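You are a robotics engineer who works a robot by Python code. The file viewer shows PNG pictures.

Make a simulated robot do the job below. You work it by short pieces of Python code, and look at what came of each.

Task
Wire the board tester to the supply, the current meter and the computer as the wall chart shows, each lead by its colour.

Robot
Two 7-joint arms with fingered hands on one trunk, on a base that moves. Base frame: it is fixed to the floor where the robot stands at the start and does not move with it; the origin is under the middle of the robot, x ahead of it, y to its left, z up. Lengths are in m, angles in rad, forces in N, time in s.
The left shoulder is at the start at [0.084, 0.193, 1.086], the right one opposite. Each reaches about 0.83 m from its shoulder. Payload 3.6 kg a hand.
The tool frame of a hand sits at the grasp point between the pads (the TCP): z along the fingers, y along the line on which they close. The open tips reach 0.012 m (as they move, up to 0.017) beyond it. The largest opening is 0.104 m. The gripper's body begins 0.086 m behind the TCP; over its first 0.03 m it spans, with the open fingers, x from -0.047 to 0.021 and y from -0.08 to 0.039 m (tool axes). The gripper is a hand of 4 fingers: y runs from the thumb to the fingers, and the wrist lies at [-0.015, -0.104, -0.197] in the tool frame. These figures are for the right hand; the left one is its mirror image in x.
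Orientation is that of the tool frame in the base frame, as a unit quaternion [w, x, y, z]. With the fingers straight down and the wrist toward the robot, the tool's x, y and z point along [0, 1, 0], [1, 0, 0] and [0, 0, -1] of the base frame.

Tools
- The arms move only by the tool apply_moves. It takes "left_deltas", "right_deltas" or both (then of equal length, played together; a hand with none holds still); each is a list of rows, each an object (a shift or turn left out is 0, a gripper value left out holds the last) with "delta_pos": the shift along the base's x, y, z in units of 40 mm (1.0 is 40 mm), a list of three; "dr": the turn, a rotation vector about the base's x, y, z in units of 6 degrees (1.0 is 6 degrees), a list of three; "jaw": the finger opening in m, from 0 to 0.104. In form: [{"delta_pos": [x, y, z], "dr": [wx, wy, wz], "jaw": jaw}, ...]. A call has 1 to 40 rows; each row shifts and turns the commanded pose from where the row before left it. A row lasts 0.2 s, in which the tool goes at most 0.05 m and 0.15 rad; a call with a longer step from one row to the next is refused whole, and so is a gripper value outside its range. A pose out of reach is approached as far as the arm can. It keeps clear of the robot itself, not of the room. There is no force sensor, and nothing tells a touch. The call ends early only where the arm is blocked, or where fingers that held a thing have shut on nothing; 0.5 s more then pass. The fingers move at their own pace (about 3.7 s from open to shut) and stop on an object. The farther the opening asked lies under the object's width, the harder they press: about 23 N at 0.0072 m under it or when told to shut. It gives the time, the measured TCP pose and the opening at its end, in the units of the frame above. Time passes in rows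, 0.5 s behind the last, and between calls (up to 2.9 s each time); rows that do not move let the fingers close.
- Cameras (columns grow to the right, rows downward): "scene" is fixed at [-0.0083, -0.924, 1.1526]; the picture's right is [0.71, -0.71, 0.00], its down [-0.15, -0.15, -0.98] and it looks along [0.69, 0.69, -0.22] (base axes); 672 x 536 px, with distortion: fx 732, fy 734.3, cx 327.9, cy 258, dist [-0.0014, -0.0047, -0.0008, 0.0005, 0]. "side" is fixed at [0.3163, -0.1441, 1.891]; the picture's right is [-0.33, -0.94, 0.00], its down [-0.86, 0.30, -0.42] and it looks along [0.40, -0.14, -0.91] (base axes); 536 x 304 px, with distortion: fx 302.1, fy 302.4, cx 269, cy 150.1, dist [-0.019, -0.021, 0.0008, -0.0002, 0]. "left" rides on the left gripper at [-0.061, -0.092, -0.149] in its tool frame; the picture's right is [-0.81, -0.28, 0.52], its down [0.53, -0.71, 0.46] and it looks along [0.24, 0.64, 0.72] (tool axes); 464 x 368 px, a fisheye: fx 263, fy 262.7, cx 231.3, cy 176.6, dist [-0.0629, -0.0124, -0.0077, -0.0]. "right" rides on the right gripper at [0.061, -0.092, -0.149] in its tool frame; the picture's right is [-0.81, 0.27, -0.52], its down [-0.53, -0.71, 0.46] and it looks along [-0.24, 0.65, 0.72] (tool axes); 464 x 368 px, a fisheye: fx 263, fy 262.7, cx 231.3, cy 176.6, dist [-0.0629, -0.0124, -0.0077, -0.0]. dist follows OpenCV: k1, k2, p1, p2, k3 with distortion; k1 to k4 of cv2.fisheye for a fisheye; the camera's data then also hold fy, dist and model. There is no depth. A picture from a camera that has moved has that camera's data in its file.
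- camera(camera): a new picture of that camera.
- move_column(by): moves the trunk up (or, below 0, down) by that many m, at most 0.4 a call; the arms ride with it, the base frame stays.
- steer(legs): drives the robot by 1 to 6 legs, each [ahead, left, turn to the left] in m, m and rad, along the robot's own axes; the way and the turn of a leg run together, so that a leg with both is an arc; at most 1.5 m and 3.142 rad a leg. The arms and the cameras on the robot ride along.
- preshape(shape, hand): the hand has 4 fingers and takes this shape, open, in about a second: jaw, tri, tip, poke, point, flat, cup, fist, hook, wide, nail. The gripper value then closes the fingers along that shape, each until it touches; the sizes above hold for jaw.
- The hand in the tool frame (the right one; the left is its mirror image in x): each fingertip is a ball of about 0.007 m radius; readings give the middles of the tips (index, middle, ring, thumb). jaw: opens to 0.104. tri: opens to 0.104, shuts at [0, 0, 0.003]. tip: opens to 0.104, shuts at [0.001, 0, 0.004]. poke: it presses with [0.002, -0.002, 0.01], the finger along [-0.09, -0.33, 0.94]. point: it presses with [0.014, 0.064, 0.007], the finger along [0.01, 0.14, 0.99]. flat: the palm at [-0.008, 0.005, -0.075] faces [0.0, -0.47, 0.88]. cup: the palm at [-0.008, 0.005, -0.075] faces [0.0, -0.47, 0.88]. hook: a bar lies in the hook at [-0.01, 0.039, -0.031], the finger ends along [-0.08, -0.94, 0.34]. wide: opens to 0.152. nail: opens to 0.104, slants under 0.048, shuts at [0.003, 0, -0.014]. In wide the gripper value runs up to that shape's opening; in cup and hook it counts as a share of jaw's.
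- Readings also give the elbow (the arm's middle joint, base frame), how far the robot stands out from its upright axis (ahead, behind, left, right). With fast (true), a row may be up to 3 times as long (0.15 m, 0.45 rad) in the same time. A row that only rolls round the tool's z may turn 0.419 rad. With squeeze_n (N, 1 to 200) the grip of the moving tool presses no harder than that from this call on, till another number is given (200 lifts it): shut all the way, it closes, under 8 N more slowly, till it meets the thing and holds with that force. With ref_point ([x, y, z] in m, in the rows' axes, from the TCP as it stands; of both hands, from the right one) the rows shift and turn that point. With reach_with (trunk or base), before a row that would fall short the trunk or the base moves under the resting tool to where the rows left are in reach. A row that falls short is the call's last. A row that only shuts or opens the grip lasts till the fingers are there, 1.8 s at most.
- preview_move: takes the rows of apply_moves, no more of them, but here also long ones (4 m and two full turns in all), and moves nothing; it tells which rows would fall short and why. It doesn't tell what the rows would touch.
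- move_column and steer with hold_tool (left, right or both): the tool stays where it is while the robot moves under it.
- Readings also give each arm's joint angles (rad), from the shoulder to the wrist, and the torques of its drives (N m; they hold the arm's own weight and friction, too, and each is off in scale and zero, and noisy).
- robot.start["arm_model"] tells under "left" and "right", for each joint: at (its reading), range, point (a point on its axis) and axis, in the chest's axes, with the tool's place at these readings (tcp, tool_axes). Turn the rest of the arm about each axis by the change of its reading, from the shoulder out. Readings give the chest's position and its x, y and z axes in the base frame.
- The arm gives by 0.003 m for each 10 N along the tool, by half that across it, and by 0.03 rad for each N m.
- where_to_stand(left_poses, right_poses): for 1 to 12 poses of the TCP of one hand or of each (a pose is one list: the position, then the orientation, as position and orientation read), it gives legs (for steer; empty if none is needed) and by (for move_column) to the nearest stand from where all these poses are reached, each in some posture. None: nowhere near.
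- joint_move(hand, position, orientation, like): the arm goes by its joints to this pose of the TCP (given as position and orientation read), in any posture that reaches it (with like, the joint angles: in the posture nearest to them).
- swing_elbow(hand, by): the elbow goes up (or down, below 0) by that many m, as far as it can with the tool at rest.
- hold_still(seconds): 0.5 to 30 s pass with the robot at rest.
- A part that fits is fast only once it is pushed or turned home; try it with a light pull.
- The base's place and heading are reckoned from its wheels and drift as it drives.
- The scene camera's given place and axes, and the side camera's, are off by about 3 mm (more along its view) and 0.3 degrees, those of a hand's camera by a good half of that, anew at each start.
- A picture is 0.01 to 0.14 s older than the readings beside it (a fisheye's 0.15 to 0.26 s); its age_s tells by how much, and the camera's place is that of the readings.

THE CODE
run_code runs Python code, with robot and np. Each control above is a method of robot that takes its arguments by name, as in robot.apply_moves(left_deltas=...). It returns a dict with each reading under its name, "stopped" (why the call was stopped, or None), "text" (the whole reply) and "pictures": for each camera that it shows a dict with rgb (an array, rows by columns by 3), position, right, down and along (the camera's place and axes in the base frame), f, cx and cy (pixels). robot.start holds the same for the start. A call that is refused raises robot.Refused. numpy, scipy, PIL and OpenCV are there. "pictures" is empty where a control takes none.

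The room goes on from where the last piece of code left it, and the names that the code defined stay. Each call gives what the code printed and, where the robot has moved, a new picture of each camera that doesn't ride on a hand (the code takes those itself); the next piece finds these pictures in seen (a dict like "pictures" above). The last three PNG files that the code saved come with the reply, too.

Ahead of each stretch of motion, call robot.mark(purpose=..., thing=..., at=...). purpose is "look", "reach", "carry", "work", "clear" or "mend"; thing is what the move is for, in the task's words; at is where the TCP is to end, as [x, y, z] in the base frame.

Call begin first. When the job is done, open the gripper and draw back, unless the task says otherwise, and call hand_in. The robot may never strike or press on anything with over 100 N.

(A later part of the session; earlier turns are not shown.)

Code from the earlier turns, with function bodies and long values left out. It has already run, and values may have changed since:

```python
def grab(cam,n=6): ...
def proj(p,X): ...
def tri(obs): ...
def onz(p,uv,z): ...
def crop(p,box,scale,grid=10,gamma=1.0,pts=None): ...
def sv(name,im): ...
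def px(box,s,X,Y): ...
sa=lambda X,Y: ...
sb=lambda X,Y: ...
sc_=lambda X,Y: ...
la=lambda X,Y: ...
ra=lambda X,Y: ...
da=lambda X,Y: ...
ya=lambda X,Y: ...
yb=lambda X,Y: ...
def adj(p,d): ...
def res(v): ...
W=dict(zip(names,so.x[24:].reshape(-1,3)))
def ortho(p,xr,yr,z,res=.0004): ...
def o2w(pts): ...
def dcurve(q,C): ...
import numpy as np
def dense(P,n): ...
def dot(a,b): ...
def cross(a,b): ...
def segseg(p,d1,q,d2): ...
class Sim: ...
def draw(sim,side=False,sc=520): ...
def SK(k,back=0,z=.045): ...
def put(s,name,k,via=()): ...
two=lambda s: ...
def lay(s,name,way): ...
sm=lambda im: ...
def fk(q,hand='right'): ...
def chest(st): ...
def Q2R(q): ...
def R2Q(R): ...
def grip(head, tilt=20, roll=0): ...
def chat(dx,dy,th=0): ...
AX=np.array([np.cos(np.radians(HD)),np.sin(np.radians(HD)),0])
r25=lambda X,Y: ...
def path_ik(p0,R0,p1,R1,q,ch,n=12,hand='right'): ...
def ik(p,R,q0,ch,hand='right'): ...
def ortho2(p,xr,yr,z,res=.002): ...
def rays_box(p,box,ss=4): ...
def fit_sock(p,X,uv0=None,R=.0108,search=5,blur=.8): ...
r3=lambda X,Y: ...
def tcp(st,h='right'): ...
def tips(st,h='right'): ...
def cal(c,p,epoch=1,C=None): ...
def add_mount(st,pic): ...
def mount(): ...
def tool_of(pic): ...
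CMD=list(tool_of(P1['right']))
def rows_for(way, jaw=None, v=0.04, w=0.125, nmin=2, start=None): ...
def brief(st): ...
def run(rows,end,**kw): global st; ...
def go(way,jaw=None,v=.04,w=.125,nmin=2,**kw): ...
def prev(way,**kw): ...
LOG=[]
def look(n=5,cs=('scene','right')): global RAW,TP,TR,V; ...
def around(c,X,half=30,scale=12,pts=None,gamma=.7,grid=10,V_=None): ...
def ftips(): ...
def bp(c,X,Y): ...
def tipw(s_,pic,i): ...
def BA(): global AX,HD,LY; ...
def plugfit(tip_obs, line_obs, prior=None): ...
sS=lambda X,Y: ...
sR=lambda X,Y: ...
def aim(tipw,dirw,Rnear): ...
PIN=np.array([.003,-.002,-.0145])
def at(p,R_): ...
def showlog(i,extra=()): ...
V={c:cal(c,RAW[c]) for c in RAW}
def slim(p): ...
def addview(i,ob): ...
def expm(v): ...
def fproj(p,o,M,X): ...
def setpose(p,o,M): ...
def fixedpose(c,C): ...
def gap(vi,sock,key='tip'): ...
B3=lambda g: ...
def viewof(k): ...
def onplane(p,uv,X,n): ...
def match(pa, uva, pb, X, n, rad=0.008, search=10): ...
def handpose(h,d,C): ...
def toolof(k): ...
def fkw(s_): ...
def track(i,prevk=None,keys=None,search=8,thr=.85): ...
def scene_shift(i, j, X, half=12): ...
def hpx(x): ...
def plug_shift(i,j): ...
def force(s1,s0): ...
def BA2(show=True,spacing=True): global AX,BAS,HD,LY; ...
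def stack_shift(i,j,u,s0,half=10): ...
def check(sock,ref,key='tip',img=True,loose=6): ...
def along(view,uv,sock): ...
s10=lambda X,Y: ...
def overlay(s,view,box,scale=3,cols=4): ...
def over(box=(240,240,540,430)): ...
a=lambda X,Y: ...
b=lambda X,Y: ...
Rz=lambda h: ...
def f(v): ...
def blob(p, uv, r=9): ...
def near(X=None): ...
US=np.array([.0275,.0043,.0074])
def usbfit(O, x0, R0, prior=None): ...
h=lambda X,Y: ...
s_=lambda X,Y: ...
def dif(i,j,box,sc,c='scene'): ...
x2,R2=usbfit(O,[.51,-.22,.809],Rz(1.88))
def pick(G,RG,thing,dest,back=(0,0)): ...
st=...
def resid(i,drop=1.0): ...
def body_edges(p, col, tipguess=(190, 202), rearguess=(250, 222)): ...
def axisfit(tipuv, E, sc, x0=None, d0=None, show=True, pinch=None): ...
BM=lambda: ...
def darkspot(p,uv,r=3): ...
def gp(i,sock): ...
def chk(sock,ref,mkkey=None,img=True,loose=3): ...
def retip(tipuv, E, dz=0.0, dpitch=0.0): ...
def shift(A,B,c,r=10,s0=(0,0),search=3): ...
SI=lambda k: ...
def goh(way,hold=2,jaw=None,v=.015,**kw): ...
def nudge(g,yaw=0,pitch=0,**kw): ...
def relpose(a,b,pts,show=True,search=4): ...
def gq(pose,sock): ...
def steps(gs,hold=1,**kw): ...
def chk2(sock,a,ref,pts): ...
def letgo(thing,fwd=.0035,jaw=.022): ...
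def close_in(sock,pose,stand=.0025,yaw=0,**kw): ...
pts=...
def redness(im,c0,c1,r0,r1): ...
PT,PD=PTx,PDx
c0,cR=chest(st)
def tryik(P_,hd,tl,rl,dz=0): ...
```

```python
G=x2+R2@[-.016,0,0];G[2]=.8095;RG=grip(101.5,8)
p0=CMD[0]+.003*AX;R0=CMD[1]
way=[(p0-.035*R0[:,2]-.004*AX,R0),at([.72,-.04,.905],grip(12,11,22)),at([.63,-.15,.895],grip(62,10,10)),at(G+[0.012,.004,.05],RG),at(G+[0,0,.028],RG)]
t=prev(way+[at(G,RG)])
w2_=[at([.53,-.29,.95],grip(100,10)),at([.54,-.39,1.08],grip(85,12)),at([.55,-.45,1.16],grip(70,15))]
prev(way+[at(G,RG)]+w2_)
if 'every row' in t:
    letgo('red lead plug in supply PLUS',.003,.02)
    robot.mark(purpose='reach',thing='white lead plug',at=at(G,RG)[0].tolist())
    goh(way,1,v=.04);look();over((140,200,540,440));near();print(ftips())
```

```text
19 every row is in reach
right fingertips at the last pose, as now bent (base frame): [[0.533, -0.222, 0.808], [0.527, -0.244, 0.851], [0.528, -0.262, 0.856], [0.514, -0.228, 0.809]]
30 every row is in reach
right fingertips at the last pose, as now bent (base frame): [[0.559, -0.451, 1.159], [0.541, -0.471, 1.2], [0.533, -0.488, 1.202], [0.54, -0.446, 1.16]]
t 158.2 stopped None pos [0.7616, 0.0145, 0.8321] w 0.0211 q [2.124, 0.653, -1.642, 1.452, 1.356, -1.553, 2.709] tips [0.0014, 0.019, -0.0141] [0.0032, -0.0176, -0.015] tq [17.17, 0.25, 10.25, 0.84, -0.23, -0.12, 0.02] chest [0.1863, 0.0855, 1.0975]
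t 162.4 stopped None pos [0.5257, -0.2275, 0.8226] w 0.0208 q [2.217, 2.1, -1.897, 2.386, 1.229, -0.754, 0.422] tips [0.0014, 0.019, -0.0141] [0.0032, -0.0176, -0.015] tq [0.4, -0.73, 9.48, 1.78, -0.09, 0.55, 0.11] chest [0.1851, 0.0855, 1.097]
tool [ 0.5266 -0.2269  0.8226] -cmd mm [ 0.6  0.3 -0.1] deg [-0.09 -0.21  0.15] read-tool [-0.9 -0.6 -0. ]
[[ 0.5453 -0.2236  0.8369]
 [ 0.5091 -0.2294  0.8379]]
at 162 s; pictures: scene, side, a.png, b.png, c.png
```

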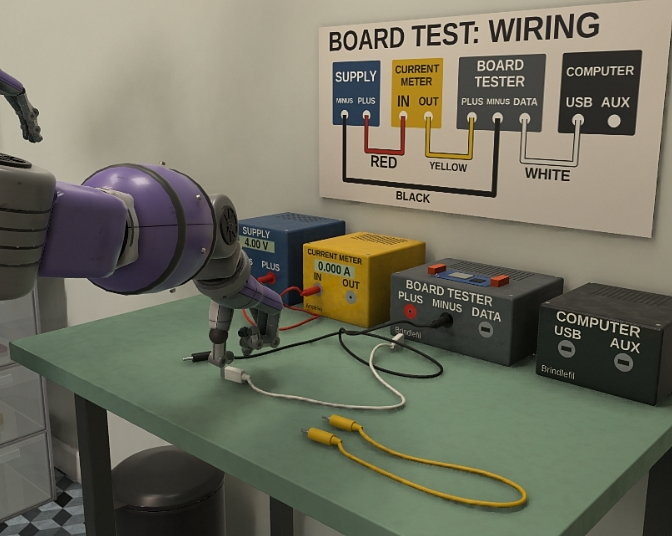

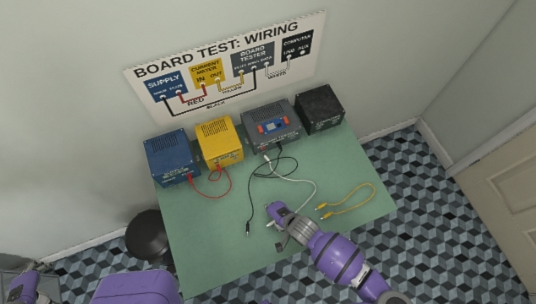

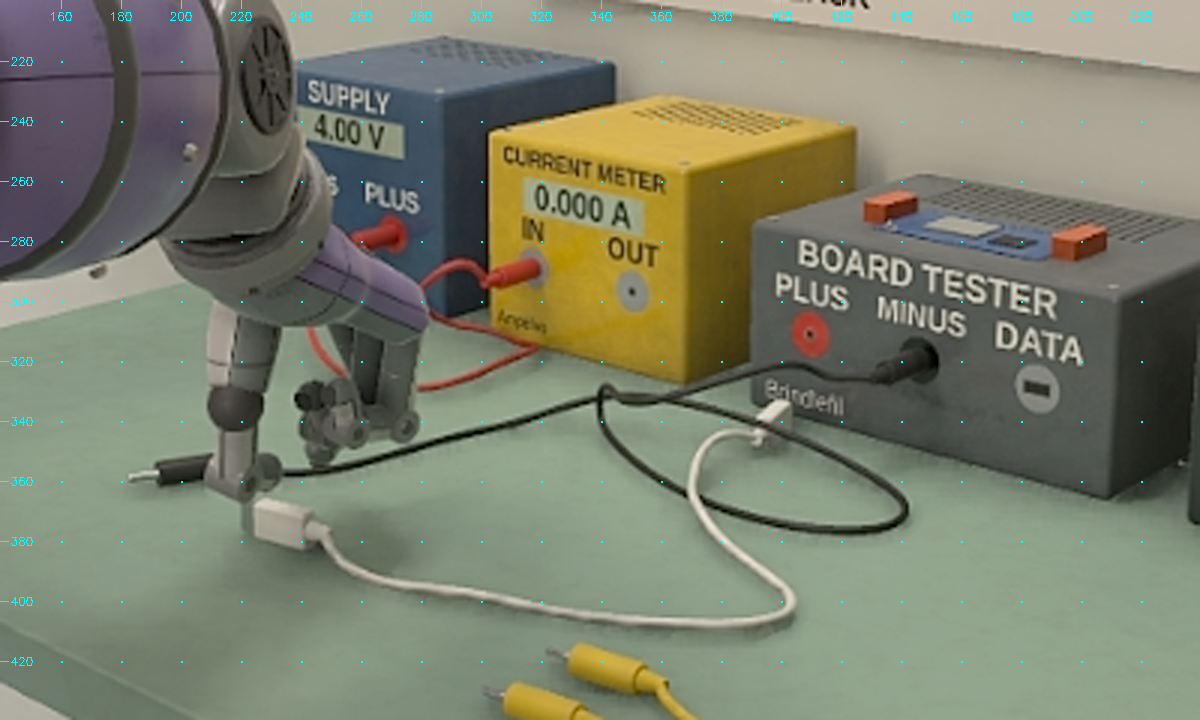

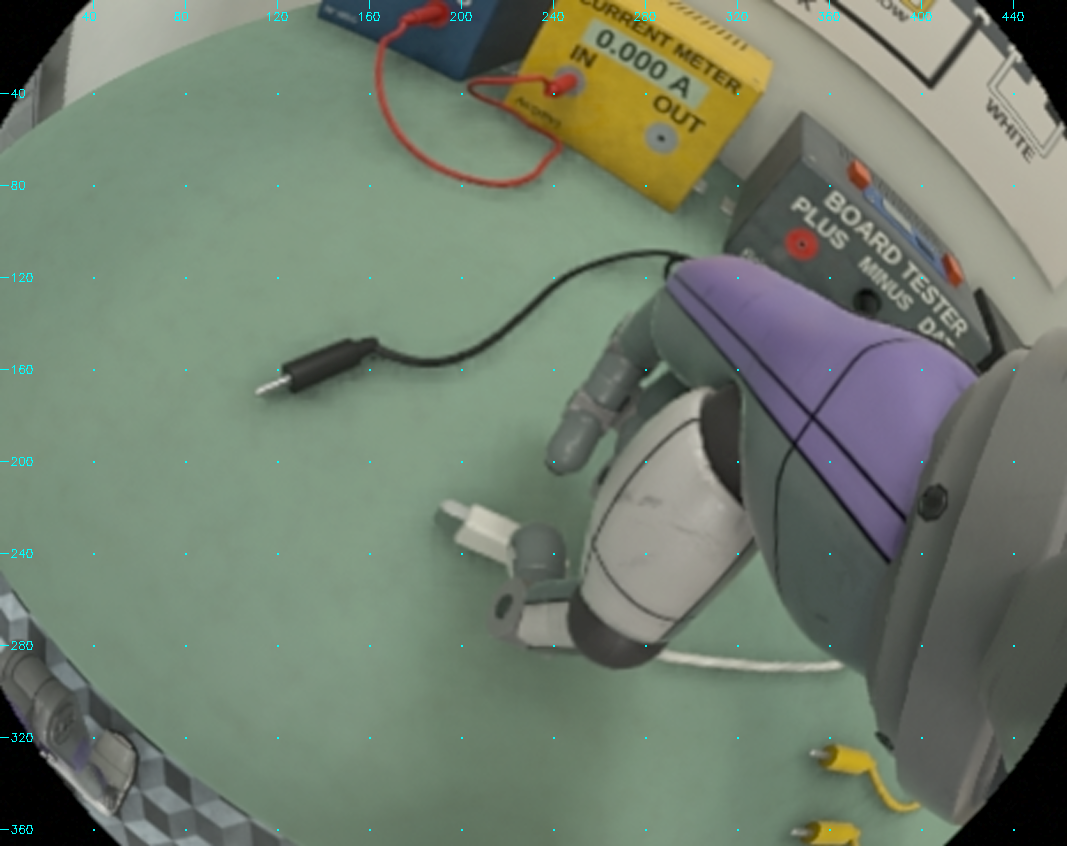

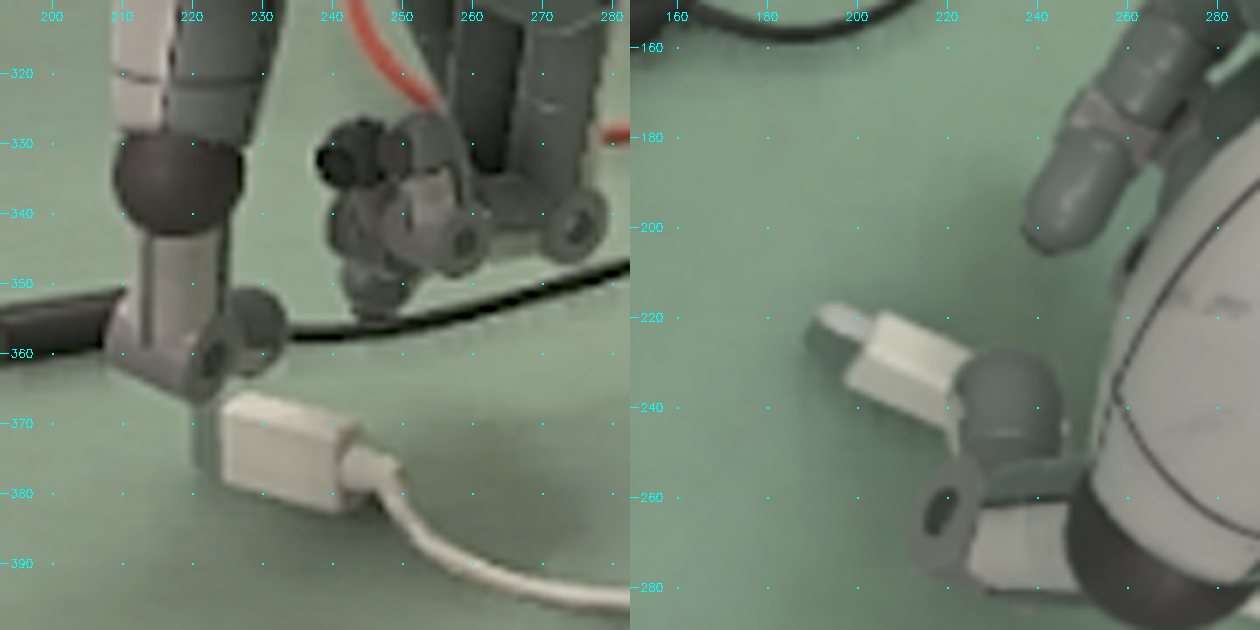

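```python
w2_=[at([.53,-.30,.93],grip(85,10)),at([.53,-.42,1.0],grip(45,10)),at([.505,-.55,1.02],grip(0,10,15)),at([.47,-.675,1.01],grip(-38,10,35))]
t=prev([at(G,RG)]+w2_)
prev([at(G,RG)]+w2_+[at([.56,-.60,.93],grip(-38,10,55)),at([.62,-.51,.85],grip(-32,10,72))],w=.145,v=.048)
if 'every row' in t:
    pick(G,RG,'white lead (draw it out of the black coil)',w2_[-1][0],(0,-1))
    if .003<st['right_grip_width']<.011: go(w2_,v=.03,w=.14,squeeze_n=7)
    look(2);over((280,200,672,520))
```

```text
24 every row is in reach
right fingertips at the last pose, as now bent (base frame): [[0.459, -0.686, 0.997], [0.445, -0.676, 1.036], [0.432, -0.665, 1.041], [0.477, -0.664, 1.019]]
27 every row is in reach
right fingertips at the last pose, as now bent (base frame): [[0.616, -0.514, 0.83], [0.589, -0.524, 0.861], [0.573, -0.518, 0.865], [0.622, -0.506, 0.865]]
t 163.6 stopped None pos [0.5256, -0.227, 0.7944] w 0.0208 q [2.201, 2.066, -1.997, 2.356, 1.121, -0.668, 0.476] tips [0.0014, 0.019, -0.0141] [0.0032, -0.0176, -0.015] tq [0.97, -0.91, 8.68, 2.7, -0.13, 0.69, 0.08] chest [0.1849, 0.0855, 1.0971]
t 165.1 stopped None pos [0.5256, -0.2268, 0.7944] w 0.0042 q [2.201, 2.066, -1.997, 2.356, 1.119, -0.668, 0.476] tips [0.0039, 0.0086, -0.0132] [0.0018, -0.0123, -0.0167] tq [0.69, -0.43, 9.09, 2.42, -0.07, 0.67, 0.03] chest [0.1849, 0.0855, 1.0971]
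t 166.2 stopped None pos [0.5241, -0.23, 0.8183] w 0.0041 q [2.208, 2.101, -1.908, 2.375, 1.225, -0.738, 0.412] tips [0.0039, 0.0086, -0.0132] [0.0037, -0.0114, -0.0154] tq [0.47, -0.63, 9.32, 2.32, -0.02, 0.57, 0.1] chest [0.1875, 0.0855, 1.0971]
t 171.8 stopped None pos [0.4732, -0.669, 0.996] w 0.0033 q [1.061, 1.815, -0.48, 0.436, 1.667, -1.623, 1.307] tips [0.0057, 0.0083, -0.0128] [0.003, -0.012, -0.0145] tq [1.5, 13.57, 4.59, 0.67, -0.11, 0.28, 0.05] chest [0.1875, 0.0855, 1.0972]
tool [ 0.4736 -0.6705  0.9972] -cmd mm [-0.3 -1.2  0.5] deg [-0.08 -0.08  0.08] read-tool [-0.4  1.5 -1.2]
at 172 s; pictures: scene, side, a.png, b.png
```

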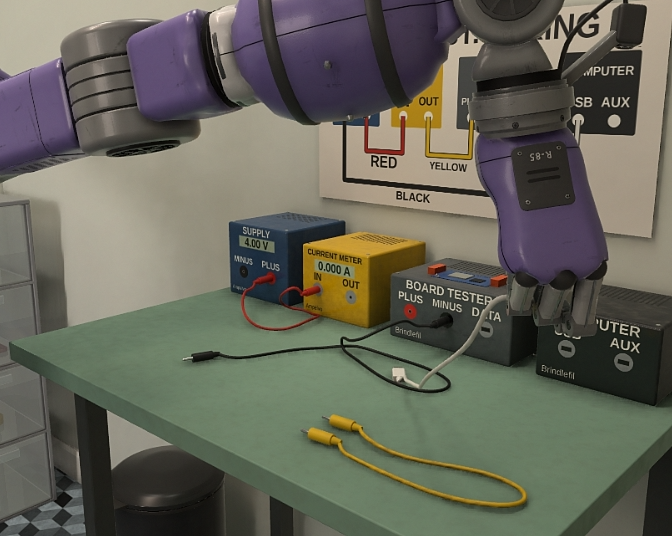

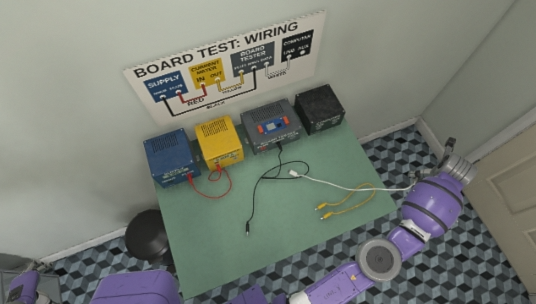

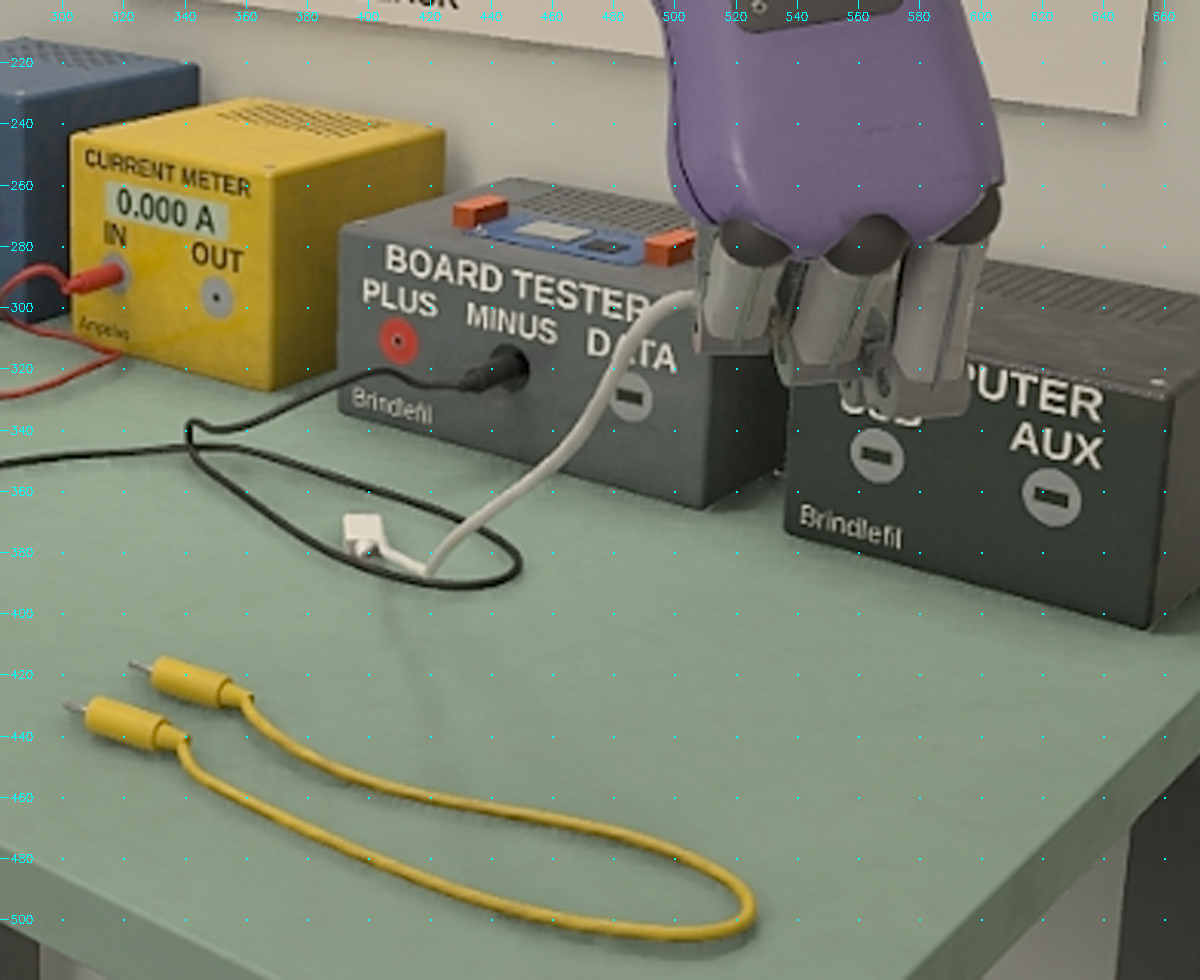

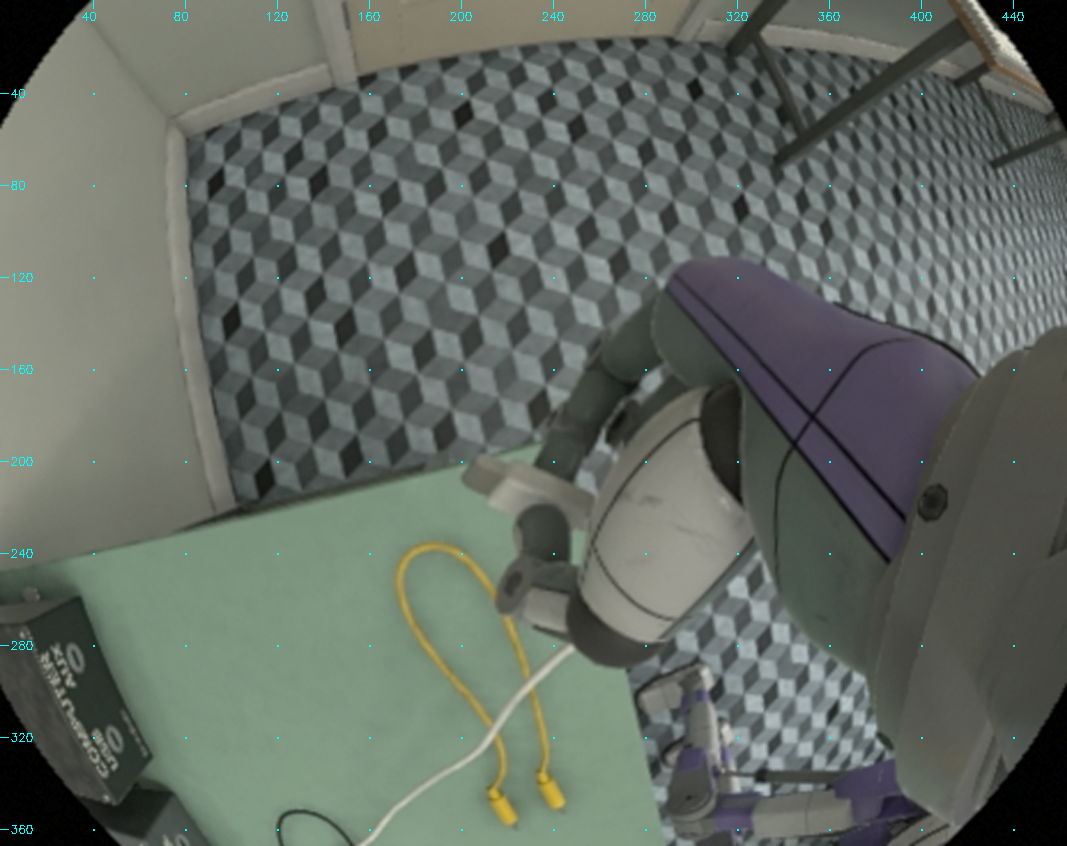

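```python
S8=cal('scene',grab('scene',6));D=cal('side',grab('side',6))
sv('a.png',np.hstack([crop(S8,(378,355,428,400),14,10,.9),crop(D,(262,140,322,192),630/52,10,.8)[:630]]))
sv('b.png',np.hstack([ortho(S8,(.44,.82),(-.62,-.15),.803,.0007),ortho(D,(.44,.82),(-.62,-.15),.803,.0007)]))
```

```text
at 172 s; pictures: a.png, b.png
```

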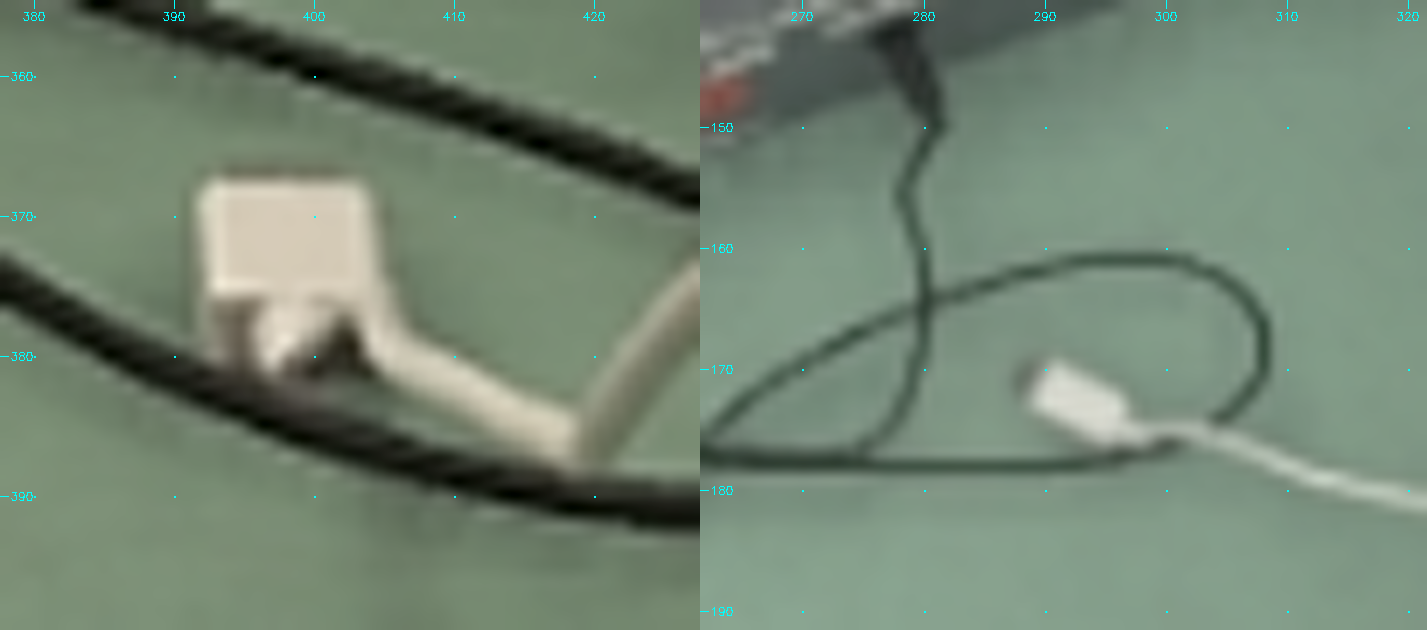

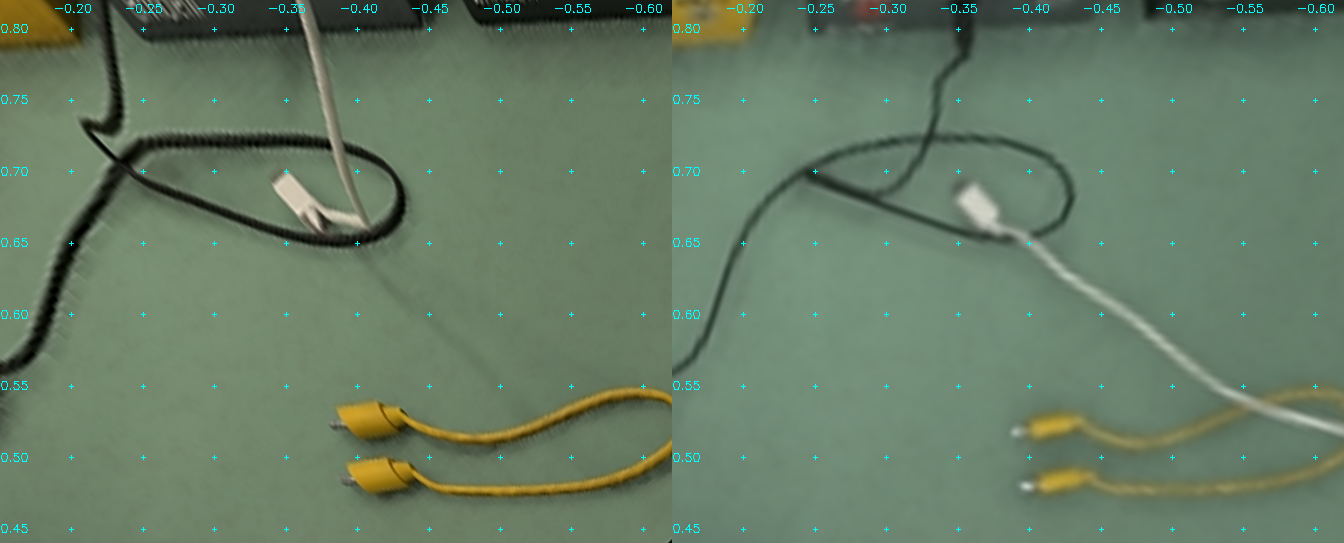

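```python
way=[at([.53,-.62,1.14],grip(-38,28,22)),at([.60,-.615,1.205],grip(-38,42,14))]
t=prev(way)
if 'every row' in t:
    robot.mark(purpose='carry',thing='white lead (lift its far plug over the black loop)',at=way[-1][0].tolist())
    go(way,v=.03,w=.14);look(1);over((280,200,672,520))
    D=cal('side',grab('side',1));sv('c.png',np.hstack([crop(V['scene'],(400,345,520,435),7,10,.9),crop(D,(262,130,352,200),9,10,.8)]))
```

```text
8 every row is in reach
right fingertips at the last pose, as now bent (base frame): [[0.595, -0.623, 1.203], [0.566, -0.595, 1.229], [0.554, -0.583, 1.224], [0.605, -0.606, 1.208]]
t 174.5 stopped None pos [0.605, -0.6178, 1.1922] w 0.0033 q [0.831, 2.117, -0.178, 1.093, 1.365, -1.461, 2.176] tips [0.0057, 0.0083, -0.0128] [0.003, -0.012, -0.0145] tq [4.75, 11.67, 7.66, -1.91, -0.66, 0.49, -0.01] chest [0.1874, 0.0854, 1.0971]
tool [ 0.6063 -0.6182  1.1911] -cmd mm [-0.3  0.5 -1.1] deg [-0.15 -0.    0.24] read-tool [-1.3  0.4  1.1]
at 176 s; pictures: scene, side, a.png, b.png, c.png
```

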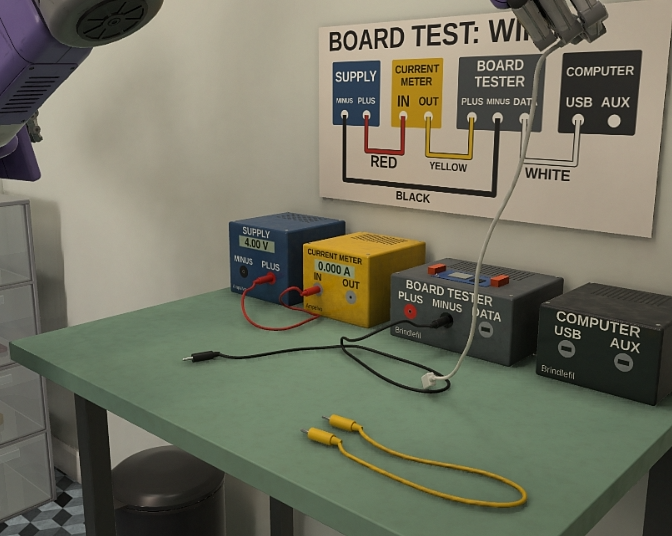

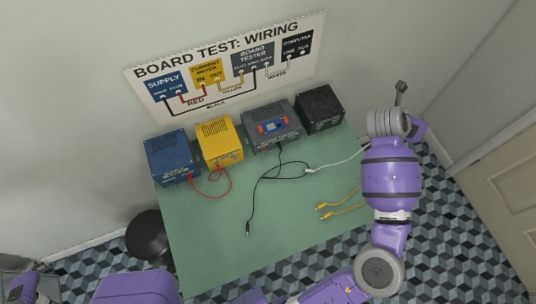

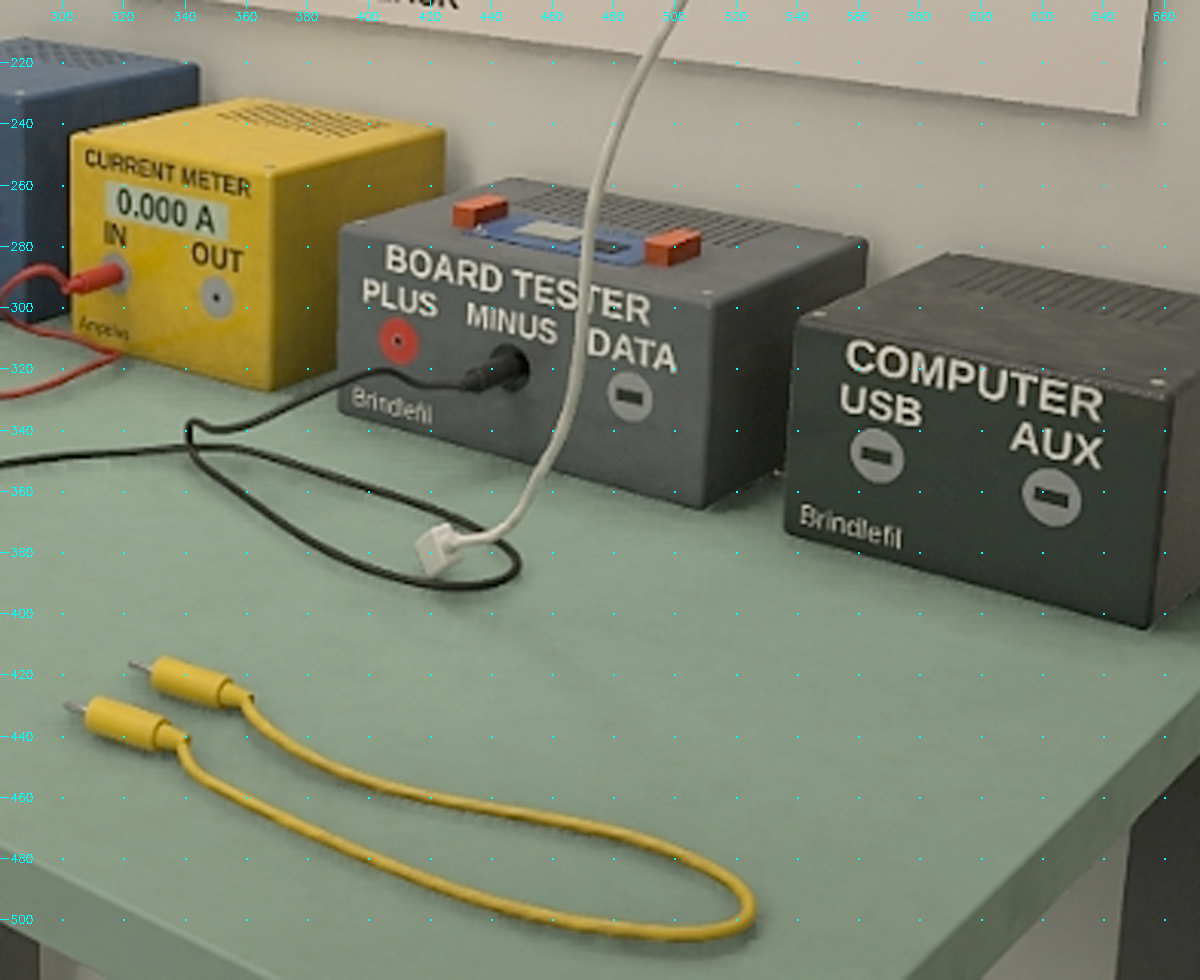

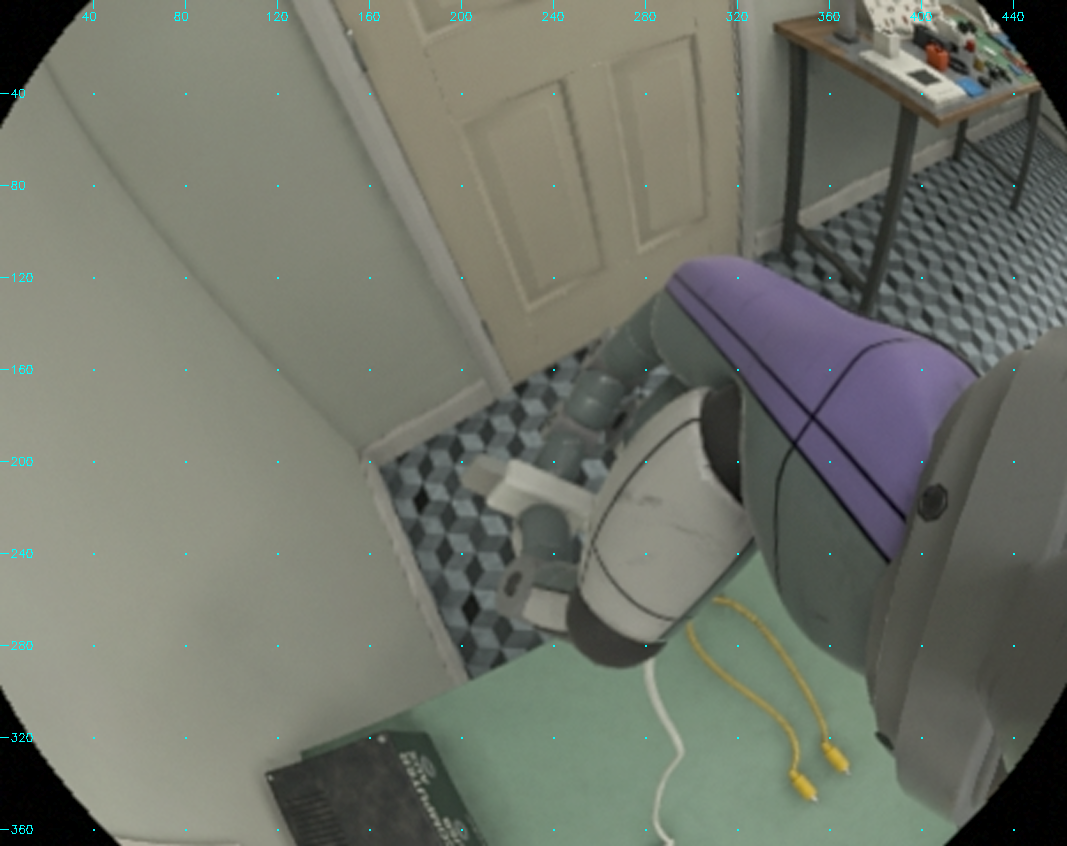

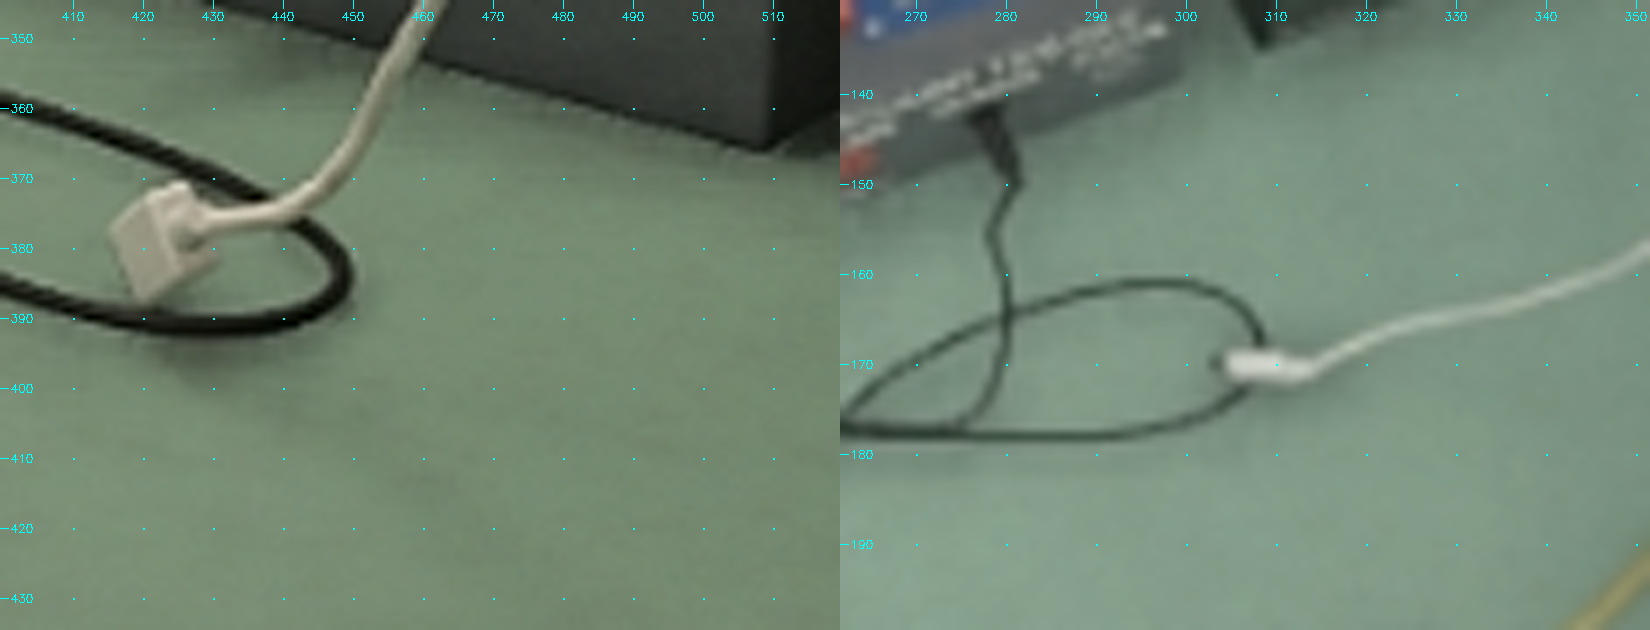

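```python
look(3)
over()
near()
print(TP,len(LOG))
```

```text
tool [ 0.6063 -0.6182  1.1911] -cmd mm [-0.3  0.5 -1.1] deg [-0.15 -0.    0.24] read-tool [-1.3  0.4  1.1]
[ 0.6063 -0.6182  1.1911] 65
at 176 s; pictures: a.png, b.png, c.png
```

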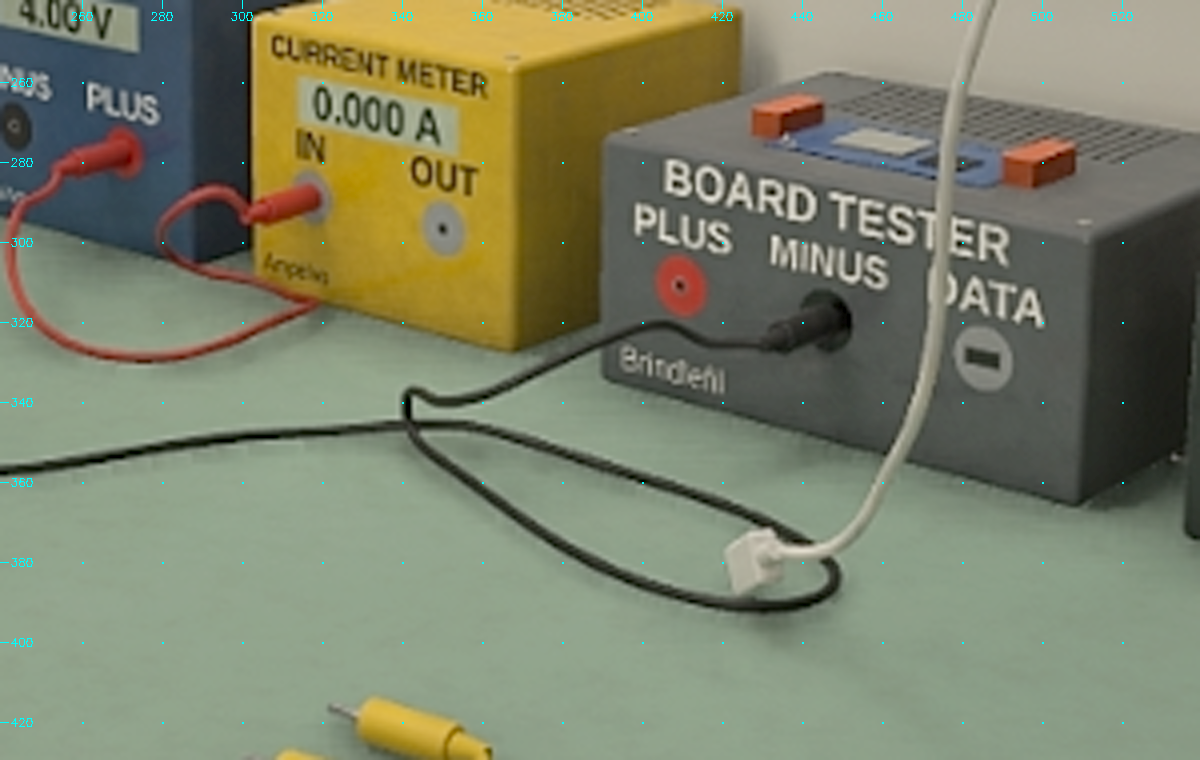

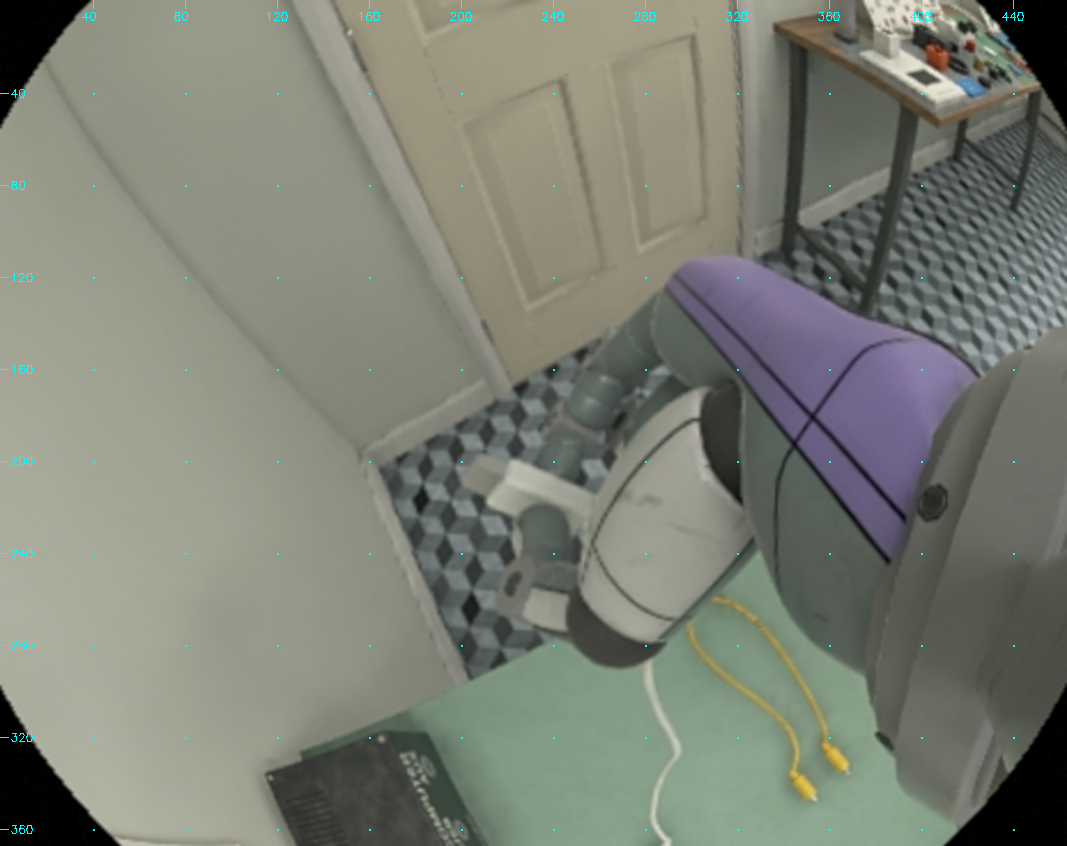

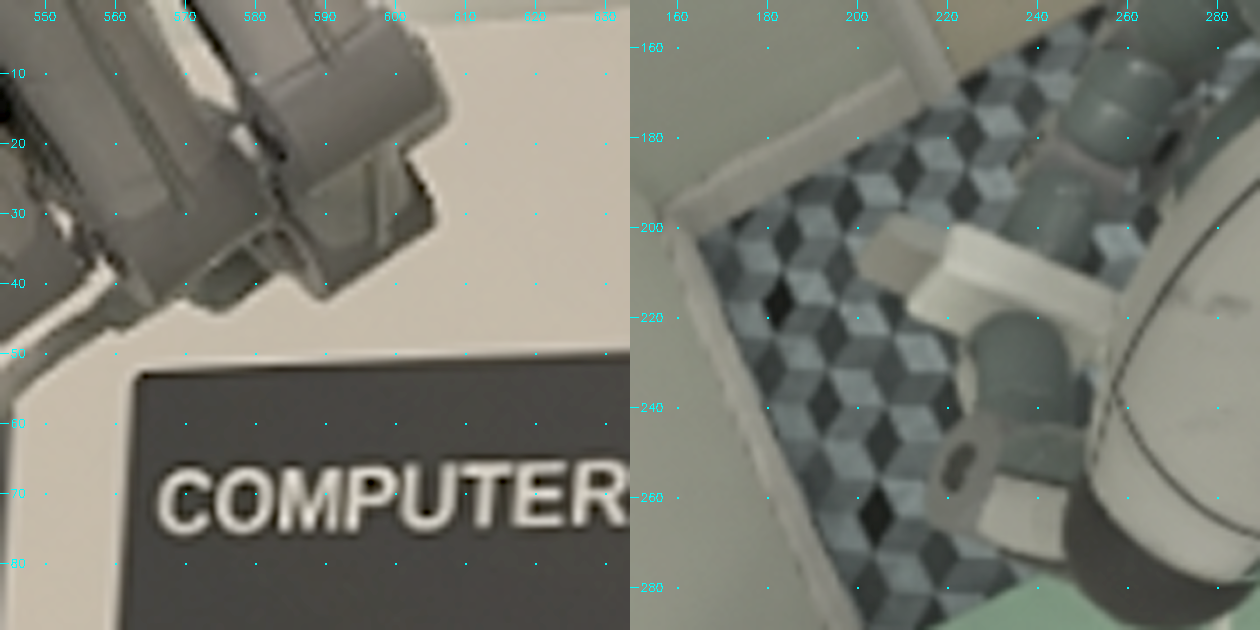

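```python
look(3,('scene','right','side','left'))
sv('a.png',crop(V['scene'],(0,0,672,536),1.8,40,.8))
sv('b.png',crop(V['side'],(130,0,430,240),4,20,.8))
sv('c.png',crop(V['left'],(0,0,464,368),2.3,40,.8))
print(st['text'])
print({k:np.round(v,4) for k,v in W.items()})
print(PIN,PT,PD,US)
```

```text
tool [ 0.6063 -0.6182  1.1911] -cmd mm [-0.3  0.5 -1.1] deg [-0.15 -0.    0.24] read-tool [-1.3  0.4  1.1]
t: 174.5
left_position: [0.4956, 0.3646, 1.0798]
left_orientation: [0.0, 0.631, 0.776, 0.001]
left_grip_width: 0.1036
left_shape: jaw
left_fingertips: [[-0.0061, 0.058, 0.003], [0.0114, 0.059, 0.0039], [0.0284, 0.06, 0.0001], [-0.0001, -0.0595, 0.0023]]
left_joint angles: [2.407, 1.131, -1.094, 2.269, 1.52, -1.766, 1.094]
left_joint torques: [7.38, -0.52, 3.88, -1.55, -0.56, 0.36, 0.12]
left_elbow: [0.2541, 0.5729, 1.1394]
right_position: [0.605, -0.6178, 1.1922]
right_orientation: [0.009, 0.863, -0.341, 0.373]
right_grip_width: 0.0033
right_shape: nail
right_fingertips: [[0.0057, 0.0083, -0.0128], [-0.0094, -0.0026, -0.0582], [-0.0245, -0.0044, -0.0647], [0.003, -0.012, -0.0145]]
right_joint angles: [0.831, 2.117, -0.178, 1.093, 1.365, -1.461, 2.176]
right_joint torques: [4.75, 11.67, 7.66, -1.91, -0.66, 0.49, -0.01]
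right_elbow: [0.2863, -0.3684, 1.2473]
right joints allow a turn about the tool's z of: [0.524, -1.571]
trunk travel left (down, up): [-0.317, 0.219]
robot x, y, heading: [0.1168, 0.0705, 0.205]
stands out: [0.504, 0.281, 0.534, 0.803]
chest position: [0.1874, 0.0854, 1.0971]
chest axes: [[0.8171, 0.1713, -0.5505], [-0.2052, 0.9787, 0.0001], [0.5388, 0.1129, 0.8348]]
{'s_minus': array([0.7777, 0.079 , 0.8451]), 's_plus': array([0.7811, 0.0092, 0.8451]), 'm_in': array([ 0.7864, -0.1006,  0.8451]), 'm_out': array([ 0.7899, -0.1705,  0.8451]), 't_plus': array([ 0.7953, -0.2832,  0.8451]), 't_minus': array([ 0.7984, -0.3452,  0.8451]), 't_data': array([ 0.8013, -0.4072,  0.8451]), 'c_usb': array([ 0.8069, -0.52  ,  0.8451]), 'c_aux': array([ 0.8103, -0.5899,  0.8452]), 'scr_s_fr': array([ 0.7905, -0.0225,  0.9311]), 'scr_m_fr': array([ 0.7992, -0.1971,  0.9154]), 'scr_t_fl': array([ 0.8018, -0.2527,  0.896 ]), 'scr_t_fr': array([ 0.811 , -0.4367,  0.896 ]), 'scr_c_fl': array([ 0.8133, -0.4875,  0.896 ]), 'scr_c_fr': array([ 0.8193, -0.6216,  0.896 ]), 'chip': array([ 0.847 , -0.333 ,  0.8979]), 'b_s_r': array([ 0.7871, -0.0278,  0.8009]), 'b_m_r': array([ 0.7937, -0.204 ,  0.8016]), 'b_m_l': array([ 0.7868, -0.0675,  0.8018]), 'b_t_l': array([ 0.7959, -0.2471,  0.8024]), 'b_t_r': array([ 0.805 , -0.4441,  0.8021]), 'b_c_l': array([ 0.8075, -0.4818,  0.8022]), 'k1_tip': array([ 0.5353, -0.1396,  0.8063]), 'k2_tip': array([ 0.5026, -0.1644,  0.8063]), 'r1_tip': array([ 0.6924, -0.1227,  0.8063]), 'r2_tip': array([ 0.6538, -0.1198,  0.8063]), 'k1_end': array([ 0.5659, -0.1804,  0.8063]), 'k2_end': array([ 0.5331, -0.2052,  0.8063]), 'r1_end': array([ 0.6883, -0.1721,  0.8063]), 'r2_end': array([ 0.6491, -0.1703,  0.8063]), 'y1_tip': array([ 0.5161, -0.3863,  0.8063]), 'y2_tip':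 array([ 0.4781, -0.3924,  0.8063]), 'y1_end': array([ 0.526 , -0.4363,  0.8063]), 'y2_end': array([ 0.4875, -0.4432,  0.8064]), 'k2b_tip': array([ 0.5021, -0.1649,  0.8064]), 'k1b_tip': array([ 0.5409, -0.1354,  0.8064]), 'ring_l': array([ 0.8273, -0.3045,  0.8964]), 'ring_r': array([ 0.8684, -0.3797,  0.8976]), 'blk': array([ 0.8424, -0.3645,  0.8968]), 'brd_l': array([ 0.821, -0.299,  0.896]), 'brd_r': array([ 0.8263, -0.3887,  0.8956]), 'scr_t_br': array([ 0.9442, -0.4301,  0.8959]), 'chip_f': array([ 0.8343, -0.3184,  0.8982]), 'chip_r': array([ 0.8362, -0.3482,  0.898 ]), 'scr_m_fl': array([ 0.7931, -0.0733,  0.9157]), 'scr_m_bl': array([ 0.9285, -0.0668,  0.9155]), 'scr_m_br': array([ 0.9352, -0.1919,  0.9154]), 'scr_s_br': array([ 0.9249, -0.0159,  0.9306]), 'scr_s_fl': array([0.7836, 0.1111, 0.9321]), 'scr_s_bl': array([0.9188, 0.1181, 0.9306]), 'v_m_lf': array([ 0.8731, -0.089 ,  0.9154]), 'v_m_lb': array([ 0.9225, -0.0872,  0.9151]), 'v_m_rf': array([ 0.8777, -0.173 ,  0.9156]), 'v_m_rb': array([ 0.9278, -0.1723,  0.9143]), 'v_s_rf': array([0.8684, 0.0092, 0.9304]), 'v_s_rb': array([0.9176, 0.0114, 0.9298]), 'v_s_lf': array([0.865 , 0.0936, 0.9307]), 'v_s_lb': array([0.9133, 0.0966, 0.93  ]), 'y1b': array([ 0.5231, -0.4175,  0.8083]), 'y2b': array([ 0.4897, -0.4201,  0.8086]), 'w1b': array([ 0.5341, -0.2144,  0.8195]), 'r1b': array([ 0.76  , -0.1005,  0.8467])}
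[ 0.003  -0.002  -0.0145] [ 0.0355  0.0004 -0.0071] [0.9743 0.0767 0.2118] [0.0275 0.0043 0.0074]
at 176 s; pictures: a.png, b.png, c.png
```

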